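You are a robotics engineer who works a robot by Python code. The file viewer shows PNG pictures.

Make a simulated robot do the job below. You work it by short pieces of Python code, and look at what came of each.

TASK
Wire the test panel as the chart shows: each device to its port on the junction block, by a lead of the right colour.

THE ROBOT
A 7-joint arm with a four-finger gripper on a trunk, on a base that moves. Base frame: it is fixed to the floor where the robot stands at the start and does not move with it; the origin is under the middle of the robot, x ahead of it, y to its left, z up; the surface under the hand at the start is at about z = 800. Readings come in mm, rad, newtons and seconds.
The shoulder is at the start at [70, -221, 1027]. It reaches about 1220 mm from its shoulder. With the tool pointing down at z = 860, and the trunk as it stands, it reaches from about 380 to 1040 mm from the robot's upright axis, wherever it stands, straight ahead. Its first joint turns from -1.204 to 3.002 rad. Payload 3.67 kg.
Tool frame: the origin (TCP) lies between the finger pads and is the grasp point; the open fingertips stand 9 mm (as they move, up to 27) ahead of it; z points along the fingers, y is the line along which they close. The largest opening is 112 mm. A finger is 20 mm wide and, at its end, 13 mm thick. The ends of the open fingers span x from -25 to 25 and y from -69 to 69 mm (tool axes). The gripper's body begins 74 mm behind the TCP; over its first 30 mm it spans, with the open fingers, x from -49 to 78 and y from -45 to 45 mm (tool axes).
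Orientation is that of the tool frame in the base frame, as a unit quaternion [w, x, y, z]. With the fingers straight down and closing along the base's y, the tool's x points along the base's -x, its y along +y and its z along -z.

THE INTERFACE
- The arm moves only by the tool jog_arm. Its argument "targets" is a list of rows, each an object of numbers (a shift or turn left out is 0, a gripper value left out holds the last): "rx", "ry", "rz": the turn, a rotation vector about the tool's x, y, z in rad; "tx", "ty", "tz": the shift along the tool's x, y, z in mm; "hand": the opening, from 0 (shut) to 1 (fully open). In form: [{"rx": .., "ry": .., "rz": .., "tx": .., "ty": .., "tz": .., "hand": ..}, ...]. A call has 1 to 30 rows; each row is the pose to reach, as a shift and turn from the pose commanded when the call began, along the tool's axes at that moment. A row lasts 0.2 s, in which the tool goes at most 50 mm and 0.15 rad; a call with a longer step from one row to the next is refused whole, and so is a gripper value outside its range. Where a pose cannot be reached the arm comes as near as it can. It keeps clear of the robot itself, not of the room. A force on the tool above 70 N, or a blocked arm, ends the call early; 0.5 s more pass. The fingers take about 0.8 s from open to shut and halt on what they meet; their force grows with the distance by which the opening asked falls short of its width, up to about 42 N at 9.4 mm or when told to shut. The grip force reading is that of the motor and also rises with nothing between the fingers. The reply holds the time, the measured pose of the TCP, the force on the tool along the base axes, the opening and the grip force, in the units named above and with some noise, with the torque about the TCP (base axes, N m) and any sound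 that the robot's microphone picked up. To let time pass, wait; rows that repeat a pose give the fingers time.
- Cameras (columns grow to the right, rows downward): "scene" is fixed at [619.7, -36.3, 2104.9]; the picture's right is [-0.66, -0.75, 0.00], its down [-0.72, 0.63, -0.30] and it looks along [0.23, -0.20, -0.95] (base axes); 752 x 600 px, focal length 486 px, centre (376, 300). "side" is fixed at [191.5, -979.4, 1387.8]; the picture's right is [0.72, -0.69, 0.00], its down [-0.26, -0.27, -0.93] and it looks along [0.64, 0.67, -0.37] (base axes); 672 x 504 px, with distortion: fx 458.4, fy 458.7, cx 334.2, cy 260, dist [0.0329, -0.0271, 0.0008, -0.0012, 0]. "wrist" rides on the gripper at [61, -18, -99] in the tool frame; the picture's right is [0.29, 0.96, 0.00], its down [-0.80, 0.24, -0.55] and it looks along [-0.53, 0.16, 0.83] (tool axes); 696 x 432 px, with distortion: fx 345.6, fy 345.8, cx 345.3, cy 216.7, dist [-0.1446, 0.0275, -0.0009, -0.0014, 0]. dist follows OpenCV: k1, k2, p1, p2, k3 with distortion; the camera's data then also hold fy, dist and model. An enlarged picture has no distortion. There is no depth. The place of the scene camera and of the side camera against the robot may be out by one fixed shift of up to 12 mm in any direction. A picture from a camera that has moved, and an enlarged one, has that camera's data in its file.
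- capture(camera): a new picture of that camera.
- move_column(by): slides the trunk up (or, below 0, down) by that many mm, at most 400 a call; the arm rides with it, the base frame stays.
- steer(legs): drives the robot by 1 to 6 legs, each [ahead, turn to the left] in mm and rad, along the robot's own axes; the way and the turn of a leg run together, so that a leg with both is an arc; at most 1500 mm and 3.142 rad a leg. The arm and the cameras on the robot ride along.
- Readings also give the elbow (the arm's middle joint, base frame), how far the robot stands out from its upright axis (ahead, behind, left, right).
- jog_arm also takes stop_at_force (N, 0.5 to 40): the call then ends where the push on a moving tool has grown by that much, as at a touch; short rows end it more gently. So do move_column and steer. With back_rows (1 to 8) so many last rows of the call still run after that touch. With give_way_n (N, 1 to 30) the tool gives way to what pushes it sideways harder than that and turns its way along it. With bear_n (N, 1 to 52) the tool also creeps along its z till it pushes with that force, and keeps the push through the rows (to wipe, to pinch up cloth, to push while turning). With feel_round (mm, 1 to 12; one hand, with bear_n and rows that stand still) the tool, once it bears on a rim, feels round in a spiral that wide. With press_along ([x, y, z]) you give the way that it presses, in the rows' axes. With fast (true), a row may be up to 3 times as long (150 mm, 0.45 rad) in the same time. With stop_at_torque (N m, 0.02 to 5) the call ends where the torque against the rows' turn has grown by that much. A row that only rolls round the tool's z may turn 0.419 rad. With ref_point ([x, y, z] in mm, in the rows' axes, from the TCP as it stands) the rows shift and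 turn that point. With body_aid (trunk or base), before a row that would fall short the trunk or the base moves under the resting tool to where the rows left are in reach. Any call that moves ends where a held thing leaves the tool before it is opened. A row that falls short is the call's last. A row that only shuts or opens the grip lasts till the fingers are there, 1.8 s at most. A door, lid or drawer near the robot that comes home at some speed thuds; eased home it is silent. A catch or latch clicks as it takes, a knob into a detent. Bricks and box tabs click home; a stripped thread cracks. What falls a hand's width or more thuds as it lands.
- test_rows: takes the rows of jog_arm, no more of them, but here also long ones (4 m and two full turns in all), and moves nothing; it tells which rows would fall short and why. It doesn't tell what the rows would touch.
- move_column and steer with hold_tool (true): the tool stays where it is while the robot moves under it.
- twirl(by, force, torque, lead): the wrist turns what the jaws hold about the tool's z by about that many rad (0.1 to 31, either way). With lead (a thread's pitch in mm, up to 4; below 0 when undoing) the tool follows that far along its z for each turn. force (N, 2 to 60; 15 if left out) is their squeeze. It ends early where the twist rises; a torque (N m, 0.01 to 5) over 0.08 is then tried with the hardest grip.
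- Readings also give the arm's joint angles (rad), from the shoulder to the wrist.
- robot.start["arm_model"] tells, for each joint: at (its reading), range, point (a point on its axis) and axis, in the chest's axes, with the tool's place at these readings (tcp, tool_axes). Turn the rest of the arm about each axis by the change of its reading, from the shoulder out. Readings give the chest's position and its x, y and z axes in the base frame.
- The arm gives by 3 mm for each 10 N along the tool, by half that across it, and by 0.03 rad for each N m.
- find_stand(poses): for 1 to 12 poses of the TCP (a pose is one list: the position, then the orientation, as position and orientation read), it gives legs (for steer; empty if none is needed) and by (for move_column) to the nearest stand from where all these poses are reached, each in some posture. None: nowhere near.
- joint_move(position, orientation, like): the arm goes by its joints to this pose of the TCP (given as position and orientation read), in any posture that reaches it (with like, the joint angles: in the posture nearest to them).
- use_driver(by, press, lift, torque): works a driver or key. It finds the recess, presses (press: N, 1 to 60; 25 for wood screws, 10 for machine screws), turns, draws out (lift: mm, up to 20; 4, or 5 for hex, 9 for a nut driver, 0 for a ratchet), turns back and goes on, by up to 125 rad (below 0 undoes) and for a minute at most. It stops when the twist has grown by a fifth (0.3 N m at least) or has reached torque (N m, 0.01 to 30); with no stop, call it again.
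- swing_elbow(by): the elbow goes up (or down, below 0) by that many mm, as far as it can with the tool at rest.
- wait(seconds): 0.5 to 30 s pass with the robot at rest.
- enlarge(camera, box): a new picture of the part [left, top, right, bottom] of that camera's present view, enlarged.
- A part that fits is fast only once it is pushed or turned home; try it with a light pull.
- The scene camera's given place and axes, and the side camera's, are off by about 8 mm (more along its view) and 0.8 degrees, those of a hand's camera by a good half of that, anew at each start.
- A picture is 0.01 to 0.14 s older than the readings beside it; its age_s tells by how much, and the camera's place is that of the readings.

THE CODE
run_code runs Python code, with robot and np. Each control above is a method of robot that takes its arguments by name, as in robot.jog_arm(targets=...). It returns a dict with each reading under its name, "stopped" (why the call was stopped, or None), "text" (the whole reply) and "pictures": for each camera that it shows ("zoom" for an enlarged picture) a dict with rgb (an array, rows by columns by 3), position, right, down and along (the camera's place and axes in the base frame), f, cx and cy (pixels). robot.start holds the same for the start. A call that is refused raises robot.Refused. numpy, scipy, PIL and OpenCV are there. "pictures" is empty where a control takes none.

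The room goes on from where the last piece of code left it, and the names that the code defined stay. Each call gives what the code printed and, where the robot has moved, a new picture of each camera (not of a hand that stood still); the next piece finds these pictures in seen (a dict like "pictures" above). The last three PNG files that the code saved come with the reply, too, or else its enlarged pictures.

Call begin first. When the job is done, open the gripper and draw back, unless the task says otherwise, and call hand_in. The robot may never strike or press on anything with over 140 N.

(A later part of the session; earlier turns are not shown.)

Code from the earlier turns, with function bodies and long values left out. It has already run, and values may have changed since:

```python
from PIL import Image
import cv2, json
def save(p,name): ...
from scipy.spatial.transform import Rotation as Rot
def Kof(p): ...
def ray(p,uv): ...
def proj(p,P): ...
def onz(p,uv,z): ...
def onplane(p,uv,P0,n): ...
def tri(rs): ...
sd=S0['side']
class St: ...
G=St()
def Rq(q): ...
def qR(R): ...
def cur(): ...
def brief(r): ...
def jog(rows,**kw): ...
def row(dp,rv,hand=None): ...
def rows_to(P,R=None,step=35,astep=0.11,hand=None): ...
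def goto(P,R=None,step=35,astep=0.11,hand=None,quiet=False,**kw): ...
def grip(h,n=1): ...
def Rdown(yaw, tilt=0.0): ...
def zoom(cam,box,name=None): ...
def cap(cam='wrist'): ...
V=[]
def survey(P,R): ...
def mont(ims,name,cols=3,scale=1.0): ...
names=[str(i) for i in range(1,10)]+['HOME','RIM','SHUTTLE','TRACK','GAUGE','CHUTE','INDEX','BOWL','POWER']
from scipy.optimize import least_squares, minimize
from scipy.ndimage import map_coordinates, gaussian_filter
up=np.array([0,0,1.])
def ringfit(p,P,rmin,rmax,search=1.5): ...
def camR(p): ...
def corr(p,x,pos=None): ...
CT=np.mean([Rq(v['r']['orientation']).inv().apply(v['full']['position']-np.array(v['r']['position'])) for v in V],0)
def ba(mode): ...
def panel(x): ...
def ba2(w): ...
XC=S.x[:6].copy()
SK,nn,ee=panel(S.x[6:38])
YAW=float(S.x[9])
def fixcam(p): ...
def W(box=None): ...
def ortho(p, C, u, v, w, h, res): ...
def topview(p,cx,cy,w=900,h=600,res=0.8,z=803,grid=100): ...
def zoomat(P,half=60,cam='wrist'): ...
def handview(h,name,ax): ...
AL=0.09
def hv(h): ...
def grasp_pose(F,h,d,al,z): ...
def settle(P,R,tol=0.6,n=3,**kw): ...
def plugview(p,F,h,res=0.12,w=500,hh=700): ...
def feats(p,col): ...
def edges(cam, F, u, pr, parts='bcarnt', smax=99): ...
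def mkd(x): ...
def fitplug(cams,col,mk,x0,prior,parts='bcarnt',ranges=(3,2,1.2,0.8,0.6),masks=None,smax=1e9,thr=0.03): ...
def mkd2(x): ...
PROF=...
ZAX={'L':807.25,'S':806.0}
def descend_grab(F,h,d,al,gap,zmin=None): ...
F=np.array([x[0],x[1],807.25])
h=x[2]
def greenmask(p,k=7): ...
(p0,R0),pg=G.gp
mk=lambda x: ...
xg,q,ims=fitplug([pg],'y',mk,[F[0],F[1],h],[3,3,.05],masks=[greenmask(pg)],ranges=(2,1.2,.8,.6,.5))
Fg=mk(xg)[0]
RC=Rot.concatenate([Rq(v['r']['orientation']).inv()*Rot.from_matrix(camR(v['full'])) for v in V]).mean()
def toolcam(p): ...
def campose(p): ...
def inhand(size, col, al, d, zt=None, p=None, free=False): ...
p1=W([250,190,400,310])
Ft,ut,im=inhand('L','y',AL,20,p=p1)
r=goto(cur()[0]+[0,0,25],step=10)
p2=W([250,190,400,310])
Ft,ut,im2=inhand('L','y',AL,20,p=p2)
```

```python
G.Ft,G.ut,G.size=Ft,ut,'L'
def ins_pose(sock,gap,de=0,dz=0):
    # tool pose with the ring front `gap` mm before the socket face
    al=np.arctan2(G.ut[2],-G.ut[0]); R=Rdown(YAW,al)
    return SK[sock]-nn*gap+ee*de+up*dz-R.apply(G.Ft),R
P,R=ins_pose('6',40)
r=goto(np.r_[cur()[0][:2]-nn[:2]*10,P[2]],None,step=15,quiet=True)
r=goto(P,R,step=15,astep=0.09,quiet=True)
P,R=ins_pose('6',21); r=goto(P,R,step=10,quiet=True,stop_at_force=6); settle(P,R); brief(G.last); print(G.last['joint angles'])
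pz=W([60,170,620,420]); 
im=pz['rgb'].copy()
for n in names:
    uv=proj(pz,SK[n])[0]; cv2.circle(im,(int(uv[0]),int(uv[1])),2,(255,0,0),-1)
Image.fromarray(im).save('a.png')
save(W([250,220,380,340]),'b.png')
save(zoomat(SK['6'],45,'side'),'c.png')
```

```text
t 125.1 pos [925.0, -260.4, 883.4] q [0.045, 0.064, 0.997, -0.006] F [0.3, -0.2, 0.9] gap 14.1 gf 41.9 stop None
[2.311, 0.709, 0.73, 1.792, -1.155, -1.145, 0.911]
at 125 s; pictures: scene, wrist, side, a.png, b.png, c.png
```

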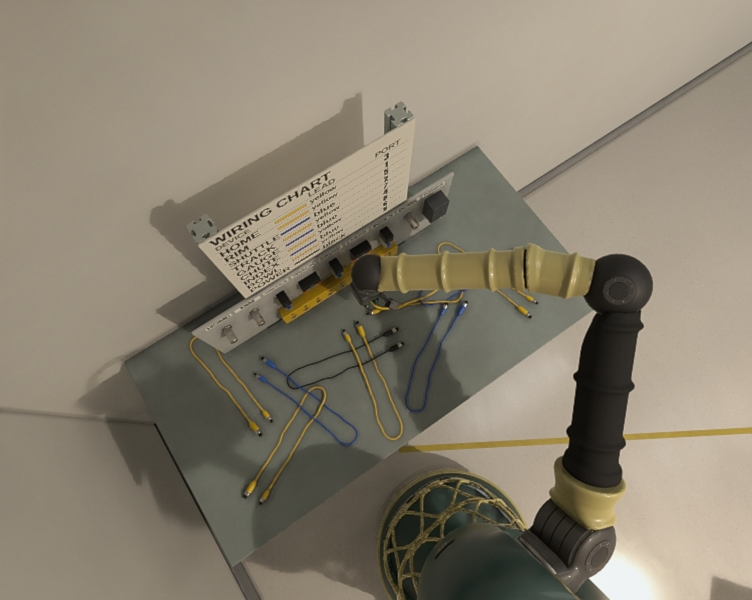

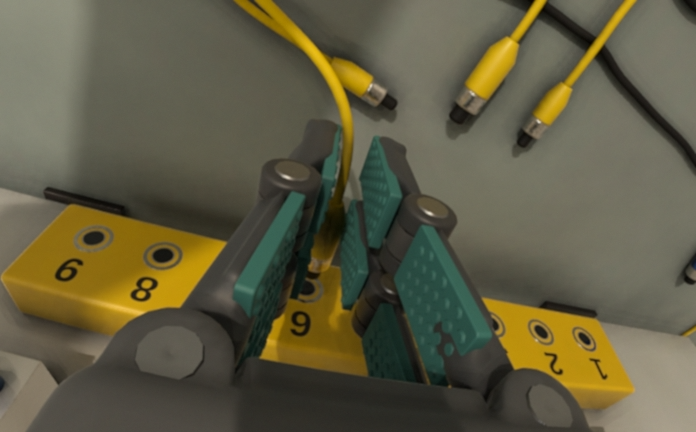

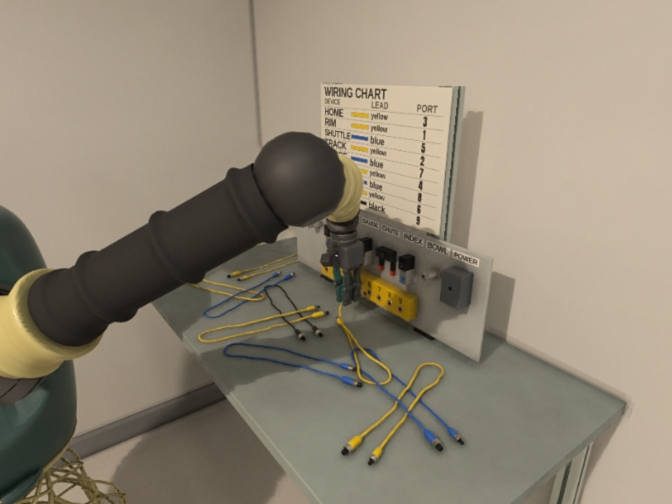

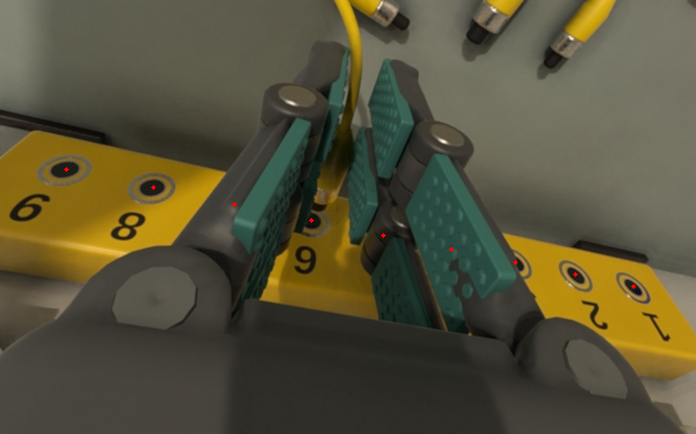

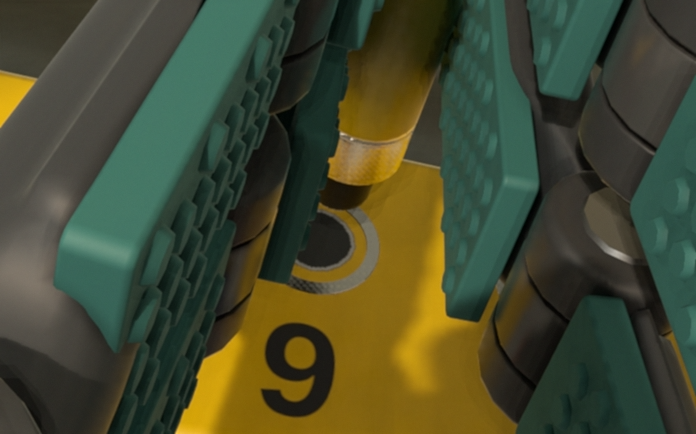

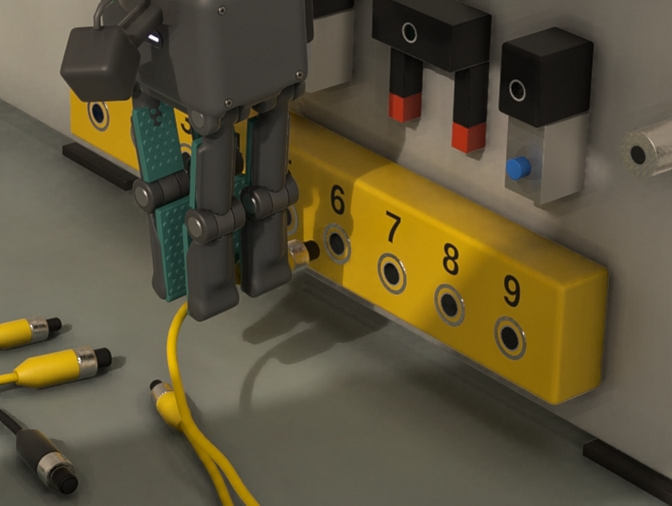

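```python
HP=np.array([(-50,480),(22,432),(60,376),(100,353),(118,323),(150,308),(180,303),(258,200),(256,168),(280,156),(301,150),(303,118),(344,118),(360,160),(374,133),(407,140),(422,193),(454,203),(460,240),(522,366),(562,373),(587,420),(640,480),
 (364,480),(362,335),(348,330),(352,312),(338,312),(338,250),(328,282),(306,284),(303,302),(284,307),(268,355),(364,370),(364,480)],float)
HM=np.zeros((432,696),np.uint8); cv2.fillPoly(HM,[HP.astype(np.int32)],1); HM=cv2.dilate(HM,np.ones((3,3),np.uint8))
WF={k:v for k,v in V[0]['full'].items() if k!='rgb'}
def handocc(p,P):
    q=dict(WF); q.update({k:p[k] for k in('position','right','down','along')})
    uv=proj(q,P); i=np.clip(uv[:,0].astype(int),0,695); j=np.clip(uv[:,1].astype(int),0,431); return HM[j,i]>0
def rings(n):
    # radius, sign (+1: brighter outward), channel
    if n.isdigit(): return [(4.72,1,'l'),(7.7,-1,'y'),(9.3,1,'y')]
    if n=='POWER': return [(4.72,1,'l'),(5.9,-1,'l')]
    if n in('HOME','RIM','BOWL'): return [(3.52,1,'l')]
    return [(3.52,1,'l'),(4.7,-1,'l')]
def locate(ps,socks,prior=(1.5,1.5,1.5,.002,.002,.002),occ=True,ranges=(2.2,1.2,0.7,0.5),show=False):
    fs=[]
    for p in ps:
        I=gaussian_filter(p['rgb'].astype(float),(0.7,0.7,0)); fs.append(dict(l=np.log(I.mean(2)+15),y=((I[...,0]+I[...,1])/2-I[...,2])/(I.sum(2)+30)*3))
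    th=np.linspace(0,2*np.pi,28,endpoint=False); D=np.cos(th)[:,None]*ee+np.sin(th)[:,None]*up; Tn=-np.sin(th)[:,None]*ee+np.cos(th)[:,None]*up
    prior=np.array(prior); x=np.zeros(6)
    for ri,rg in enumerate(ranges):
        T=[]
        for p,f in zip(ps,fs):
            c=corr(p,x); H,Wd=f['l'].shape; PP=[];TT=[];NN=[];WW=[];SS=[];ID=[]
            for n in socks:
                if (SK[n]-c['position'])@c['along']<30: continue
                uv=proj(c,SK[n])[0]
                if not(-10<uv[0]<Wd+10 and -10<uv[1]<H+10): continue
                ppm=c['f']/np.linalg.norm(SK[n]-c['position'])
                for (rad,sg,ch) in (rings(n)[:1] if ri==0 else rings(n)):
                    Pp=SK[n]+rad*D; A=proj(c,Pp); tg=proj(c,Pp+Tn*.1)-A; N=np.stack([-tg[:,1],tg[:,0]],1); N/=np.linalg.norm(N,axis=1)[:,None]; N*=np.sign(((A-uv)*N).sum(1))[:,None]
                    ts=np.linspace(-rg*ppm,rg*ppm,41); Q=A[:,None]+ts[None,:,None]*N[:,None]
                    g=sg*(map_coordinates(f[ch],[Q[...,1]+.7*N[:,None,1],Q[...,0]+.7*N[:,None,0]],order=3,prefilter=False,mode='nearest')-map_coordinates(f[ch],[Q[...,1]-.7*N[:,None,1],Q[...,0]-.7*N[:,None,0]],order=3,prefilter=False,mode='nearest'))
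                    j=g.argmax(1); gm=g.max(1); ok=(gm>0.025)&(j>0)&(j<40)&(A[:,0]>4)&(A[:,0]<Wd-4)&(A[:,1]>4)&(A[:,1]<H-4)
                    if occ: ok&=~handocc(c,Pp)
                    if ok.sum()<6: continue
                    PP.append(Pp[ok]);TT.append(Q[np.arange(len(j)),j][ok]);NN.append(N[ok]);WW.append(np.minimum(1,gm[ok]/0.1));SS.append(np.full(ok.sum(),ppm));ID+= [n]*int(ok.sum())
            if PP: T.append((p,np.concatenate(PP),np.concatenate(TT),np.concatenate(NN),np.concatenate(WW),np.concatenate(SS),ID))
        if not T: return x,{}
        def res(y): return np.concatenate([((proj(corr(t[0],y),t[1])-t[2])*t[3]).sum(1)/t[5] for t in T])
        ww=np.concatenate([t[4] for t in T]); r0=res(x); J=np.stack([(res(x+np.eye(6)[i]*prior[i]*1e-2)-r0)/1e-2 for i in range(6)],1); d=np.zeros(6)
        for it in range(15):
            rr=r0+J@d; w=ww/(1+(rr/max(0.15,rg/(1+it*0.5)))**2)/0.4**2
            d=np.linalg.solve(J.T@(J*w[:,None])+np.eye(6),-J.T@(w*r0)-x/prior)
        x=x+d*prior
    rr=res(x); ids=np.array(sum([t[6] for t in T],[])); good=np.abs(rr)<0.25
    return x,{str(n):int((good&(ids==n)).sum()) for n in dict.fromkeys(ids)}
def shots(boxes):
    return [W(b) for b in boxes]
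BOX3=[[0,190,260,352],[250,235,390,345],[450,255,696,408]]
def where(sock,socks=None,boxes=BOX3,quiet=False):
    ps=shots(boxes); x,cnt=locate(ps,socks or names)
    Pt,Rt=campose(corr(ps[0],x)); F=Pt+Rt.apply(G.Ft); u=Rt.apply(G.ut); tip=F+u*PROF[G.size]['nose']
    e=np.array([(F-SK[sock])@nn,(tip-SK[sock])@ee,(tip-SK[sock])@up]); G.ps=ps; G.vis=(Pt,Rt)
    if not quiet: print('ring n, tip e, tip z:',e,'dir',np.array([u@ee,u@up]).round(3).tolist(),'corr',x[:3],cnt)
    return e
for i in range(2): e=where('6')
# side camera against the panel
ps=[zoom('side',b) for b in ([285,195,385,290],[350,230,480,330])]
c0=ps[0]; obs={'RIM':(0,(205,128))}
r=robot.enlarge(camera='side',box=[385,260,480,330]); pz=r['pictures']['zoom']
pts={'9':(106,353),'8':(30,311),'INDEX':(117,40),'BOWL':(269,121),'POWER':(460,207)}
pb=zoom('side',[285,200,385,300]); pts2={'HOME':(135,98),'RIM':(205,128),'SHUTTLE':(291,159),'TRACK':(385,192),'GAUGE':(462,236),'CHUTE':(574,275),'1':(293,348),'2':(333,370),'3':(374,393),'4':(417,416),'5':(462,441),'6':(509,466)}
def rs(x): return np.r_[(proj(corr(pz,x),[SK[n] for n in pts])-np.array(list(pts.values()))).ravel(),(proj(corr(pb,x),[SK[n] for n in pts2])-np.array(list(pts2.values()))).ravel(),x[:3]/15]
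s=least_squares(rs,np.zeros(6),x_scale=[1,1,1,.001,.001,.001]); XS=s.x; print(XS[:3],XS[3:]*1000,np.abs(s.fun).max())
def SD(P,half=42): 
    c=corr(sd,XS); uv=proj(c,P)[0]; hw=half*4/3
    return corr(zoom('side',[uv[0]-hw,uv[1]-half,uv[0]+hw,uv[1]+half]),XS)
def sidecheck(sock,name='c.png'):
    p=SD(SK[sock]); Pt,Rt=G.vis; F=Pt+Rt.apply(G.Ft); u=Rt.apply(G.ut); pr=PROF[G.size]
    k=3; im=cv2.resize(p['rgb'],None,fx=k,fy=k,interpolation=cv2.INTER_CUBIC)
    th=np.linspace(0,6.283,24); D=np.cos(th)[:,None]*ee+np.sin(th)[:,None]*up
    for C,rad,colr in((F,pr['rr'],(255,0,0)),(F+u*pr['nose'],pr['rn'],(255,0,0)),(SK[sock],rings(sock)[0][0],(0,255,0))):
        for a in (proj(p,C+rad*D)+.5)*k-.5: cv2.circle(im,(int(a[0]),int(a[1])),1,colr,-1)
    a=((proj(p,SK[sock]-nn*10)[0])*k).astype(int); im=im[max(0,a[1]-200):a[1]+200,max(0,a[0]-300):a[0]+300]
    if name: Image.fromarray(im).save(name)
    return im
_=sidecheck('6')
```

```text
ring n, tip e, tip z: [-21.05   0.48   0.35] dir [-0.011, 0.002] corr [ 0.15 -0.15  0.51] {'8': 39, '9': 37, '6': 9, '1': 47, '2': 59}
ring n, tip e, tip z: [-21.06   0.48   0.36] dir [-0.011, 0.002] corr [ 0.15 -0.16  0.49] {'8': 38, '9': 37, '6': 9, '1': 46, '2': 55}
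[6.32 3.97 0.82] [-2.1  -3.7  -0.94] 1.1526257992225055
at 125 s; pictures: c.png
```

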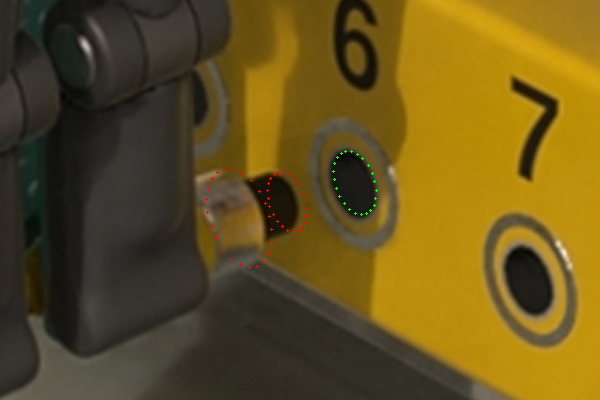

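```python
def relrows(dn,de=0,dz=0,step=3,hold=0,rv=None):
    R0=cur()[1]; d=R0.inv().apply(nn*dn+ee*de+up*dz); n=int(max(1,np.ceil(np.linalg.norm(d)/step)))
    rv=np.zeros(3) if rv is None else R0.inv().apply(rv)
    rows=[row(d*(i+1)/n,rv*(i+1)/n) for i in range(n)]
    return rows+[rows[-1]]*hold
def rel(dn,de=0,dz=0,step=3,hold=0,rv=None,**kw): return jog(relrows(dn,de,dz,step,hold,rv),**kw)
def fp(r=None):
    r=r or G.last; f=np.array(r.get('mean force',r['ft_force'])); return np.array([f@nn,f@ee,f@up])
def extra(r):
    return [l for l in r['text'].split('\n') if not any(l.startswith(k) for k in('time','position','orientation','ft_','finger_gap','grasp_force','joint','elbow','trunk travel','robot x','stands out','chest','mean force'))]
def align(sock,gap,tol=0.3,n=5):
    for i in range(n):
        e=where(sock)
        if abs(e[1])<tol and abs(e[2])<tol and abs(e[0]+gap)<1.2: break
        r=rel(-gap-e[0] if abs(e[0]+gap)>0.8 else 0,-e[1]*0.9,-e[2]*0.9,step=3,hold=1,stop_at_force=6)
        if r['stopped']: brief(r); break
    return e
e=align('6',11.5)
for i in range(4):
    r=rel(1.5,step=1.5,hold=2); print(fp(),r['ft_torque'],extra(r)); e=where('6')
    if fp()[0]<-4: break
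_=sidecheck('6')
```

```text
ring n, tip e, tip z: [-21.05   0.48   0.35] dir [-0.011, 0.002] corr [ 0.15 -0.15  0.51] {'8': 38, '9': 37, '6': 9, '1': 48, '2': 55}
ring n, tip e, tip z: [-11.57  -1.65  -0.14] dir [-0.01, 0.002] corr [-0.35 -0.66 -0.28] {'8': 42, '9': 37, '6': 7, '1': 48, '2': 56, '3': 46}
ring n, tip e, tip z: [-11.89  -0.12   0.19] dir [-0.01, 0.003] corr [-0.37  0.7   0.83] {'8': 42, '9': 37, '1': 51, '2': 55, '3': 41}
[-0.02 -0.65 -0.67] [0.0, -0.02, 0.01] []
ring n, tip e, tip z: [-10.51   0.33  -0.45] dir [-0.01, 0.002] corr [-0.72 -0.28 -0.63] {'8': 41, '9': 38, '1': 48, '2': 56, '3': 43}
[-0.22 -0.43  0.13] [-0.02, 0.02, -0.02] []
ring n, tip e, tip z: [-8.9   0.08 -0.02] dir [-0.01, 0.002] corr [ 0.96 -0.49 -0.23] {'8': 41, '9': 36, '1': 49, '2': 56, '3': 49}
[-0.67 -0.88 -1.61] [0.0, 0.09, -0.04] []
ring n, tip e, tip z: [-8.04  0.15 -0.6 ] dir [-0.012, -0.001] corr [-0.14  0.51  0.34] {'8': 41, '9': 37, '1': 50, '2': 56, '3': 53}
[-2.38  0.07 -2.04] [0.01, 0.18, -0.01] []
ring n, tip e, tip z: [-6.34  0.07 -0.64] dir [-0.01, -0.0] corr [-0.29 -0.15  0.23] {'8': 41, '9': 38, '1': 49, '2': 58, '3': 56}
at 130 s; pictures: scene, wrist, side, c.png
```

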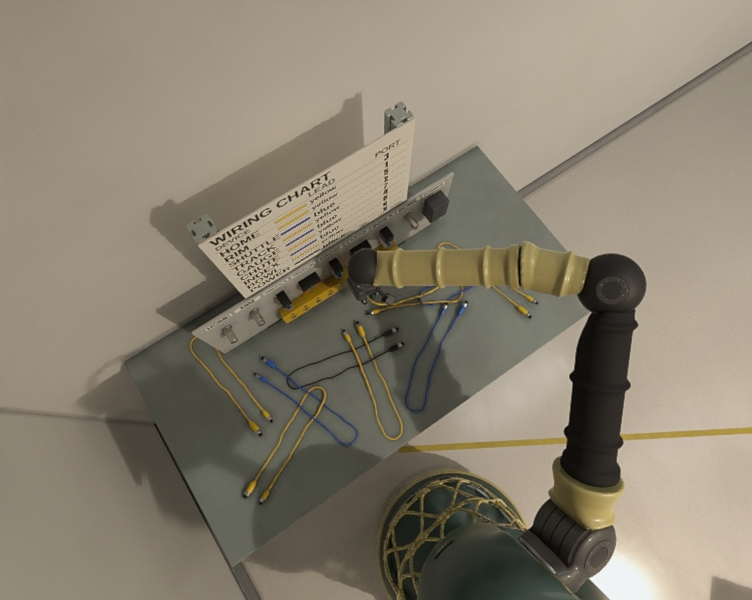

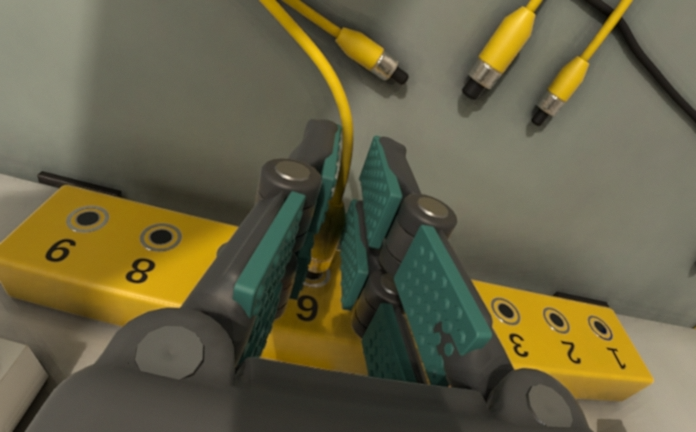

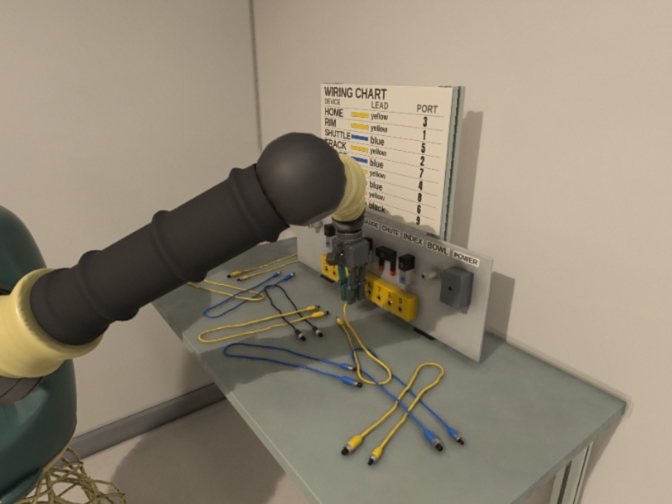

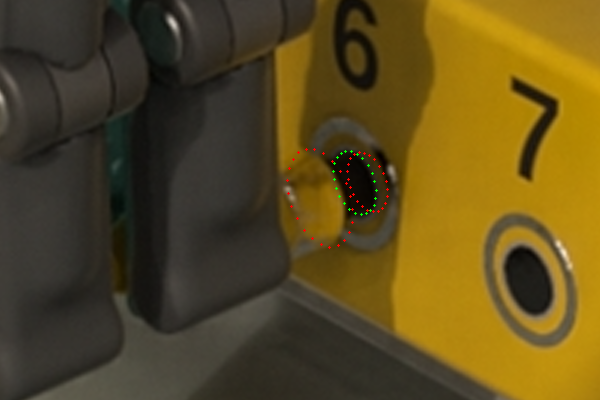

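```python
def step_in(sock,dn):
    f=fp(); r=rel(dn,np.clip(f[1]*0.12,-.5,.5),np.clip(f[2]*0.25,-.8,.8),step=1.0,hold=2)
    e=where(sock,quiet=True); print('F',fp(),'T',r['ft_torque'],'e',e,'gap',r['finger_gap'],extra(r)); return e
for i in range(9):
    e=step_in('6',1.5)
    if fp()[0]<-22 or extra(G.last): break
_=sidecheck('6'); save(G.ps[1],'b.png')
```

```text
F [-5.76 -1.33 -2.03] T [-0.02, 0.18, -0.05] e [-5.31  0.12 -0.64] gap 14.1 []
F [-8.01 -1.53  0.19] T [0.01, 0.15, -0.06] e [-4.15  0.1  -0.66] gap 14.1 []
F [-9.37 -1.23  0.68] T [-0.04, 0.15, -0.08] e [-3.65  0.13 -0.65] gap 14.1 []
F [-11.48  -0.72  -0.07] T [0.01, 0.19, -0.05] e [-2.89  0.14 -0.63] gap 14.1 []
F [-8.97 -1.02 -1.34] T [0.01, 0.28, -0.01] e [-0.68  0.15 -0.58] gap 14.1 []
F [-9.48  0.31 -0.17] T [0.0, 0.18, 0.02] e [ 1.05  0.08 -0.58] gap 14.1 ['heard: snap']
at 135 s; pictures: scene, wrist, side, c.png, b.png
```

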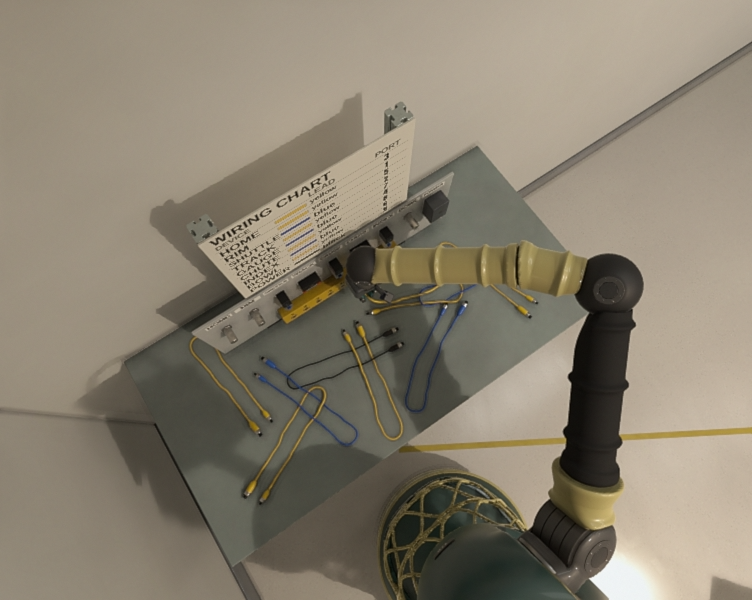

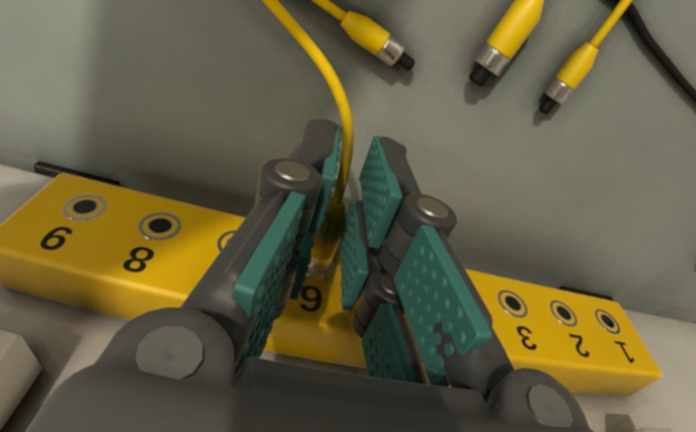

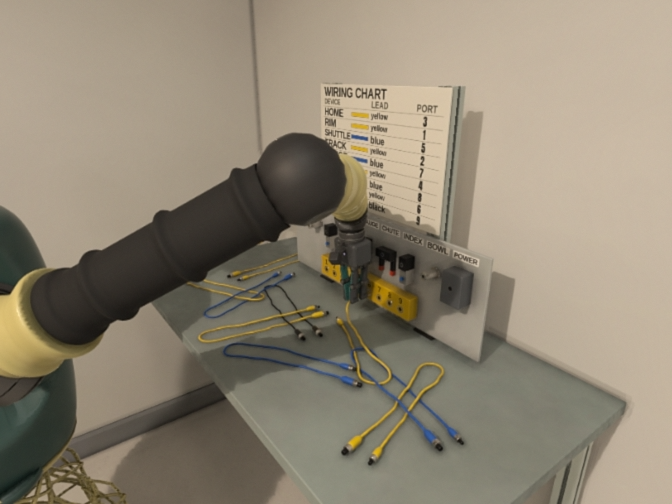

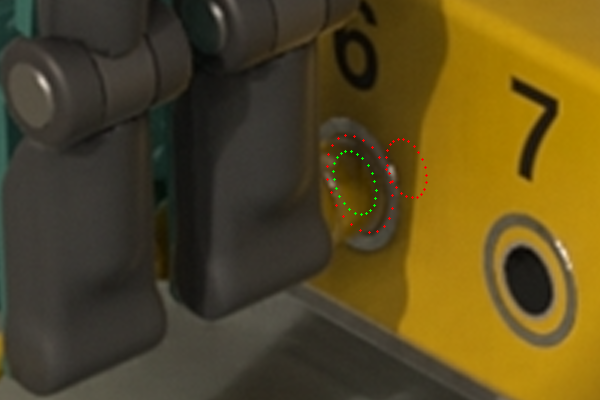

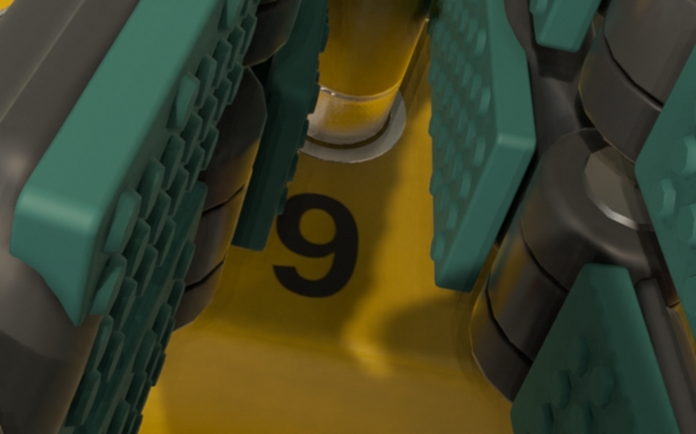

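```python
for i in range(6):
    r=rel(-0.8,step=1,hold=2); e=where('6',quiet=True); print(fp(),e,extra(r))
    if fp()[0]>3.5: break
r=rel(0.8,step=1,hold=2); print(fp())
r=grip(24/112); brief(r)
r=rel(-4,0,18,step=6,stop_at_force=6); brief(r)
r=rel(-25,0,12,step=10,stop_at_force=6); brief(r)
save(SD(SK['6'],50),'c.png')
```

```text
[-6.55  0.28 -1.62] [ 1.05  0.08 -0.57] []
[-3.52 -0.43  0.49] [ 1.06  0.06 -0.55] []
[-1.92  0.61 -1.56] [ 1.04  0.07 -0.55] []
[ 1.44  0.35 -2.17] [ 1.04  0.07 -0.53] []
[ 2.19  0.77 -1.66] [ 1.04  0.05 -0.53] []
[ 6.8   0.84 -1.58] [ 1.01  0.04 -0.49] []
[ 2.44  0.59 -0.79]
t 140.6 pos [945.6, -263.8, 880.3] q [0.047, 0.062, 0.997, -0.004] F [1.5, -0.1, 0.3] gap 23.8 gf 0.0 stop None
t 141.9 pos [940.8, -262.6, 899.6] q [0.047, 0.062, 0.997, -0.004] F [0.6, 0.1, -0.1] gap 23.8 gf 0.0 stop None
t 143.5 pos [915.2, -259.0, 911.4] q [0.048, 0.063, 0.997, -0.002] F [0.4, 0.3, 0.8] gap 23.8 gf 0.1 stop None
at 144 s; pictures: scene, wrist, side, c.png
```

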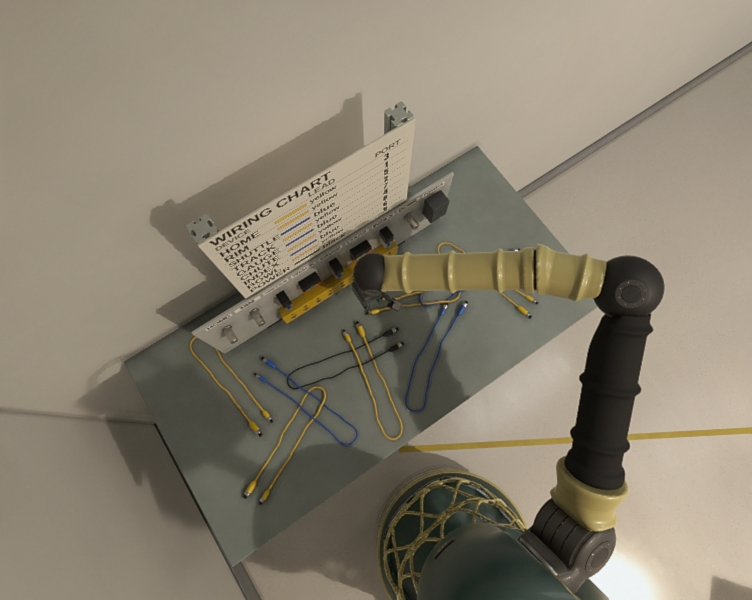

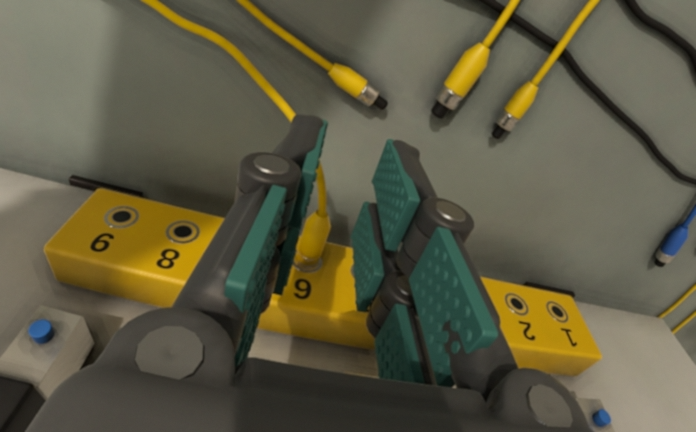

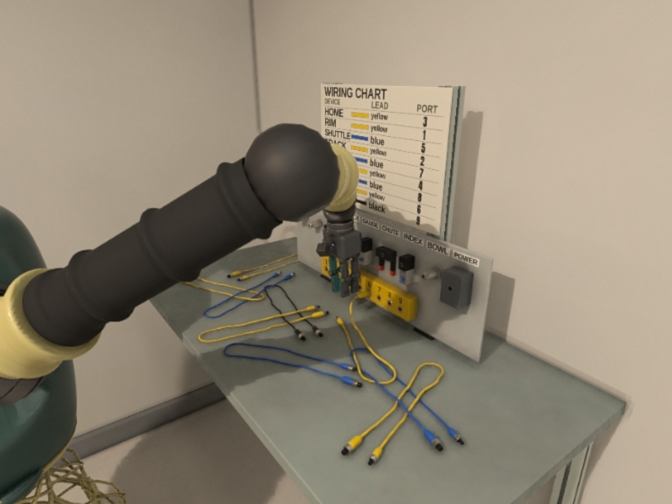

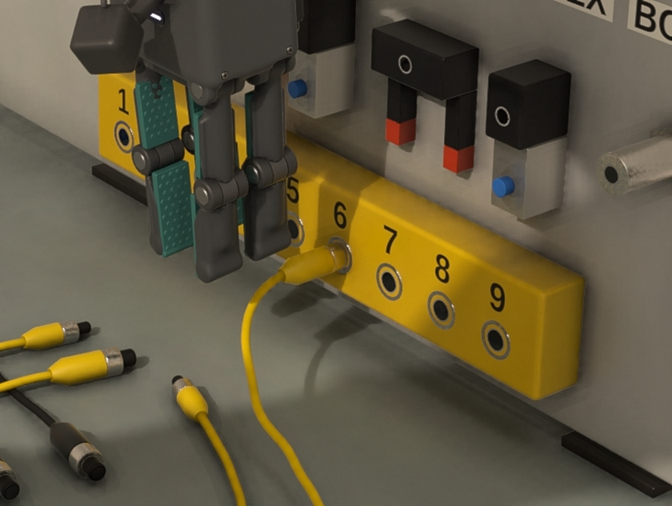

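```python
O5=SK['5'].copy()
def PC(n,e,z): return np.r_[(O5+nn*n+ee*e)[:2],z]
def toPC(P): return np.array([(P-O5)@nn,(P-O5)@ee,P[2]])
def heading(R=None):
    R=R or cur()[1]; v=R.apply([-1,0,0]); return float(np.arctan2(v[1],v[0]))
G.h=YAW
def tilt(R): return float(np.arcsin(R.apply([-1,0,0])[2]))
def travel(P,h,al,hand=None,step=30,astep=0.11,**kw):
    # straight move, heading unwrapped from G.h, in pieces of at most 1.5 rad
    p0,R0=cur(); h0=G.h+((heading(R0)-G.h+np.pi)%(2*np.pi)-np.pi); a0=tilt(R0); P=np.array(P,float)
    n=int(max(1,np.ceil(np.linalg.norm(P-p0)/step),np.ceil(np.hypot(h-h0,al-a0)/astep))); k=0
    while k<n:
        m=min(n-k,28,max(1,int(1.5/max(abs(h-h0)/n,1e-6)))); pc,Rc=cur(); rows=[]
        for i in range(k+1,k+m+1):
            t=i/n; rows.append(row(Rc.inv().apply(p0+(P-p0)*t-pc),(Rc.inv()*Rdown(h0+(h-h0)*t,a0+(al-a0)*t)).as_rotvec(),hand))
        r=jog(rows,**kw); k+=m; G.h=h0+(h-h0)*k/n
        if r['stopped'] or extra(r):
            brief(r); print(extra(r),r['joint angles'])
            if r['stopped'] or any('reach' in l for l in extra(r)): raise Exception('travel stopped')
    return r
DG={'L':(20,0.09,27),'S':(9,0.05,24)}
def hover(F0,h0,size,col,zs=915,zh=878,gap=60,show=True):
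    d,al,_=DG[size]; F0=np.r_[F0[:2],ZAX[size]]
    P,R=grasp_pose(F0,h0,d,al,zh)
    p,Rm=cur()
    if np.linalg.norm(p[:2]-P[:2])>25 or abs(h0-G.h)>0.4:
        if p[2]<zs-3: goto(np.r_[p[:2],zs],None,quiet=True)
        travel(np.r_[P[:2],zs],h0,al,hand=gap/112)
    travel(P,h0,al,hand=gap/112,step=20)
    robot.wait(seconds=0.5); G.last=robot.wait(seconds=0.5)
    return refit(F0,h0,size,col,show)
def autoinit(p,F0,h0,size,col):
    # coarse search of the coloured barrel in a top view
    pr=PROF[size]; res=0.5; u=hv(h0); e=np.array([u[1],-u[0],0]); C=F0-u*18
    im=ortho(p,C,e,-u,200,220,res); f=feats(dict(rgb=im),col)['c']
    if col=='k': f=np.clip(f+4.25,0,.5)*2; f[greenmask(dict(rgb=im),3)]=0; f[im.sum(2)==0]=0
    else: f=np.clip((f-f.min())/0.5,0,1)
    best=None; yy,xx=np.mgrid[-45:46,-45:46]*res
    for a in np.arange(-0.6,0.61,0.05):
        s=yy*np.cos(a)+xx*np.sin(a)+(pr['ring']+pr['end'])/2; t=np.abs(xx*np.cos(a)-yy*np.sin(a)); rad=np.interp(s,[pr['body'],pr['end']],[pr['r'],pr['re']])
        K=np.where((s>pr['ring'])&(s<pr['end'])&(t<rad),1.,np.where((s>pr['ring']-5)&(s<pr['end'])&(t<rad+3),-0.8,0.)).astype(np.float32)
        S_=cv2.filter2D(f.astype(np.float32),-1,K,borderType=cv2.BORDER_CONSTANT); jj,ii=np.mgrid[:220,:200]; S_=S_-0.04*((jj-110)**2+(ii-100)**2)
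        j,i=np.unravel_index(S_.argmax(),S_.shape)
        if best is None or S_[j,i]>best[0]: best=(S_[j,i],a,i,j)
    _,a,i,j=best; M=C+e*(i-100)*res-u*(j-110)*res; h=h0+a
    return M+hv(h)*((pr['ring']+pr['end'])/2-2.5),h
def refit(F0,h0,size,col,show=True,auto=True):
    pf=W()
    F1,h1=autoinit(pf,F0,h0,size,col) if auto else (F0,h0)
    pz=zoomat(F1-hv(h1)*12,52)
    x,q,ims=fitplug([pz],col,lambda x:(np.array([x[0],x[1],ZAX[size]]),hv(x[2]),PROF[size]),[F1[0],F1[1],h1],[5,5,.2],masks=[greenmask(pz)] if col!='k' else None,ranges=(4,3,2,1.2,.8,.6))
    F=np.array([x[0],x[1],ZAX[size]]); print('plug',F,'heading',round(x[2],3),q,'J',G.last['joint angles']); G.plug=(F,x[2],size,col)
    if show:
        d,al,gp=DG[size]; u=hv(x[2]); e=np.array([u[1],-u[0],0]); res=0.35
        im=ortho(pf,F-u*30-up*4,e,-u,400,434,res)
        for s0 in (d,d+30):
            for sg in(1,-1): cv2.rectangle(im,(int(200+sg*gp/2/res),int(217+(s0-30)/res)),(int(200+sg*(gp/2+13)/res),int(217+(s0-10)/res)),(255,0,0),1)
        Image.fromarray(np.hstack([ims[0][:434],im[:ims[0].shape[0]]])).save('a.png')
    return F,x[2]
hover(np.array([894,-253.7]),1.22,'S','y')
```

```text
plug [ 905.75 -243.88  806.  ] heading 1.119 (52, 62, 0.08) J [2.232, 0.878, 0.881, 1.855, -1.194, -1.283, -0.438]
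at 149 s; pictures: scene, wrist, side, a.png
```

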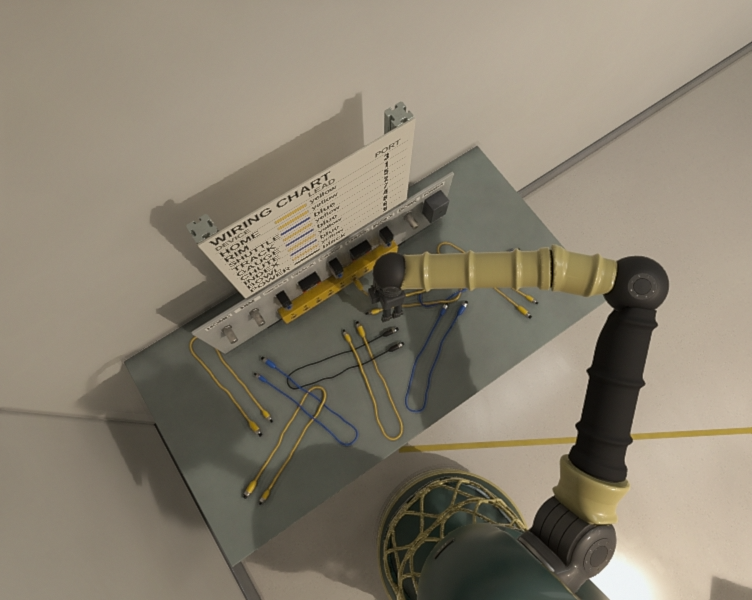

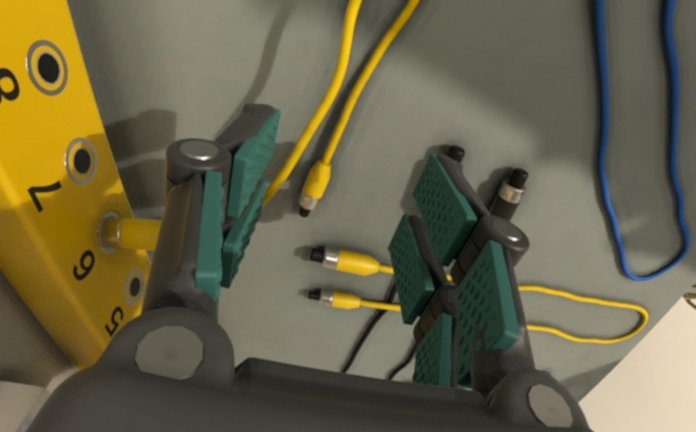

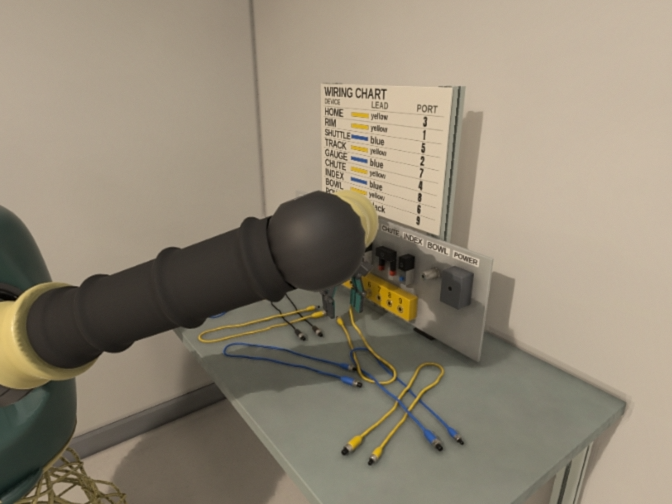

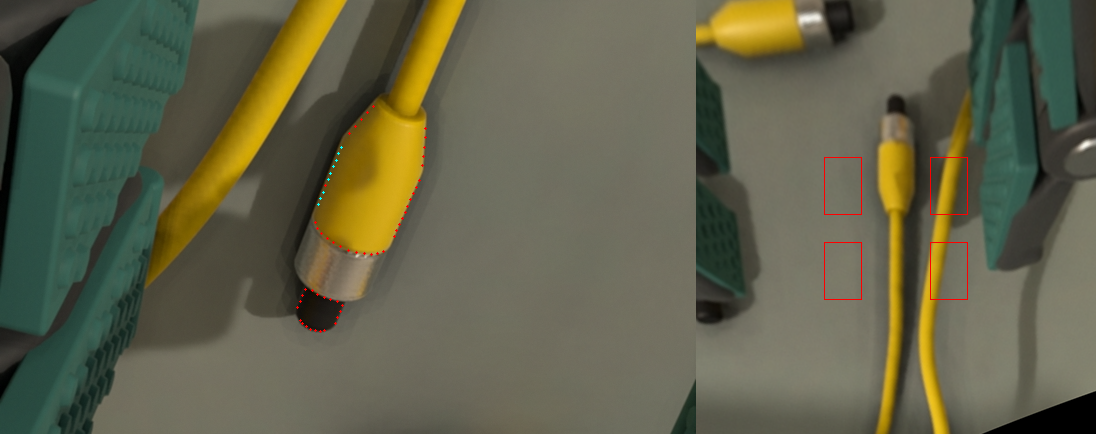

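```python
F,h,size,col=G.plug; d,al,gp=DG[size]
u=hv(h); e=np.array([u[1],-u[0],0]); zt=800+27*np.cos(al)+25*np.sin(al)
P,R=grasp_pose(F,h,d,al,zt+14)
travel(P-e*18+up*36,h,al,hand=22/112); grip(22/112)
travel(P-e*18,h,al,step=8,stop_at_force=6)
travel(P+e*14,h,al,step=5,stop_at_force=6)
travel(P+up*2,h,al,step=5,stop_at_force=6)
brief(G.last); save(W([200,60,460,330]),'a.png')
```

```text
t 154.7 pos [891.1, -276.2, 844.1] q [0.025, -0.532, 0.846, 0.011] F [0.1, 0.1, 0.8] gap 21.7 gf 0.1 stop None
at 155 s; pictures: scene, wrist, side, a.png
```

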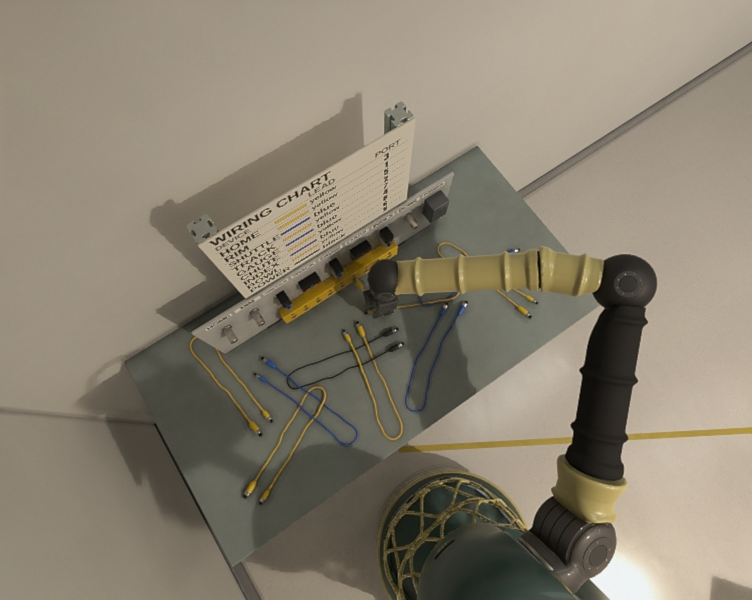

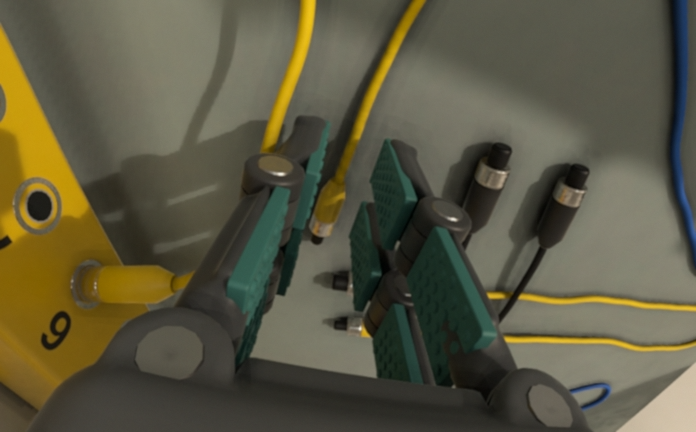

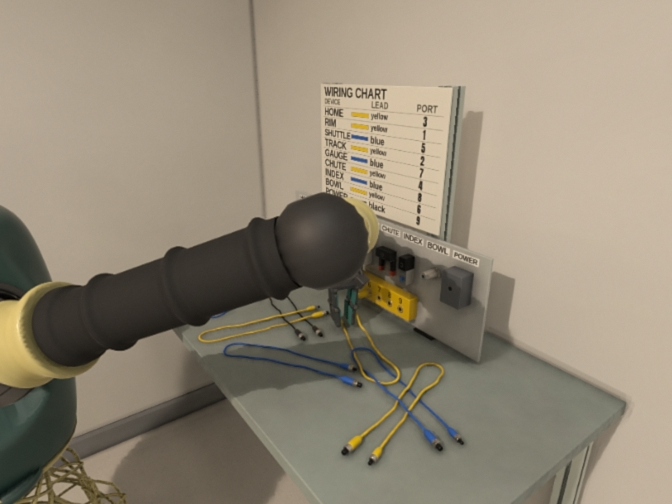

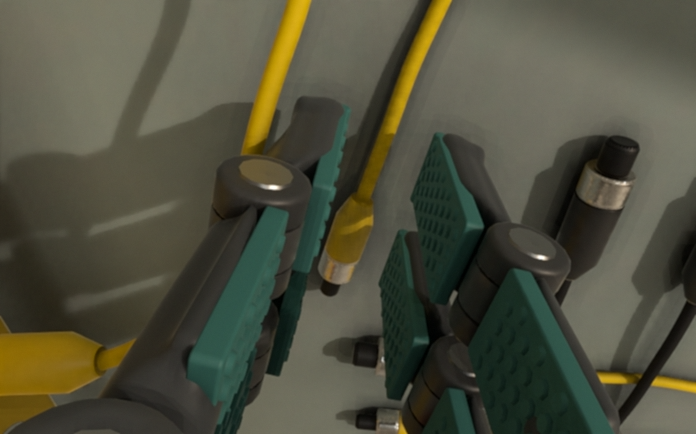

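```python
def grab(d=None,al=None,gap=None,lift=25,zmin=None):
    F,h,size,col=G.plug; d0,al0,gp0=DG[size]; d=d0 if d is None else d; al=al0 if al is None else al; gap=gap or gp0
    zt=800+27*np.cos(al)+25*abs(np.sin(al))+0.2
    P,R=grasp_pose(F,h,d,al,zt+15)
    if cur()[0][2]>P[2]+6:
        travel(np.r_[P[:2],cur()[0][2]],h,al,hand=gap/112); 
        if abs(G.last['finger_gap']-gap)>2: grip(gap/112)
        travel(P,h,al,step=10,stop_at_force=7)
    settle(P,R,n=2)
    Q=P.copy(); Q[2]=zt+2.5 if zmin is None else zmin
    travel(Q,h,al,step=4,stop_at_force=6)
    if zmin is None:
        for i in range(7):
            p,Rm=cur(); dd=np.r_[(Q-p)[:2]*(0.6 if i==0 else 0),-1.3 if i<2 else -0.9]; v=Rm.inv().apply(dd)
            r=jog([row(v,[0,0,0])]*3)
            if fp()[2]>1.5: break
        print('touch',(np.array(r['position'])-np.r_[P[:2],zt]),fp())
        zr=zt
        if r['position'][2]>zt+2.2: print('HIGH TOUCH'); return False
    else: zr=cur()[0][2]
    r=grip(0,2); print('gap',r['finger_gap'],r['grasp_force'],extra(r))
    travel(cur()[0]+[0,0,lift],h,al,step=8,stop_at_force=8)
    Ft,ut,im=inhand(size,col,al,d,zt=zr-0.65); G.Ft,G.ut,G.size,G.col,G.al=Ft,ut,size,col,al
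    Image.fromarray(im).save('a.png'); return True
def approach(sock,back=70,gap=21):
    P,R=ins_pose(sock,back); al=tilt(R)
    travel(P,YAW,al,step=18,astep=0.09,stop_at_force=10)
    P,R=ins_pose(sock,gap); travel(P,YAW,al,step=8,stop_at_force=6); settle(P,R,n=1)
    return where(sock)
if grab(gap=22):
    p=cur()[0]; travel(PC(-150,-80,930),G.h,G.al,step=15,stop_at_force=8)
    travel(PC(-170,-180,985),0.4,G.al,step=15,stop_at_force=8)
    e=approach('BOWL'); _=sidecheck('BOWL'); mont([p['rgb'] for p in G.ps],'b.png',3,0.7)
```

```text
touch [-2.01  0.43  0.48] [ 1.09 -1.    2.75]
gap 11.7 41.7 []
inhand [38.57  0.15  0.    0.    0.  ] (28, 62, 0.09) F [-37.43   0.15  23.67] u [-1.    0.    0.05]
ring n, tip e, tip z: [-19.53  -0.01  -0.99] dir [0.001, -0.006] corr [ 0.06 -0.05  0.18] {'POWER': 42, 'BOWL': 5, '1': 33, '2': 36, '3': 42, '4': 22, 'TRACK': 32, 'GAUGE': 45, 'CHUTE': 56}
at 179 s; pictures: scene, wrist, side, a.png, c.png, b.png
```

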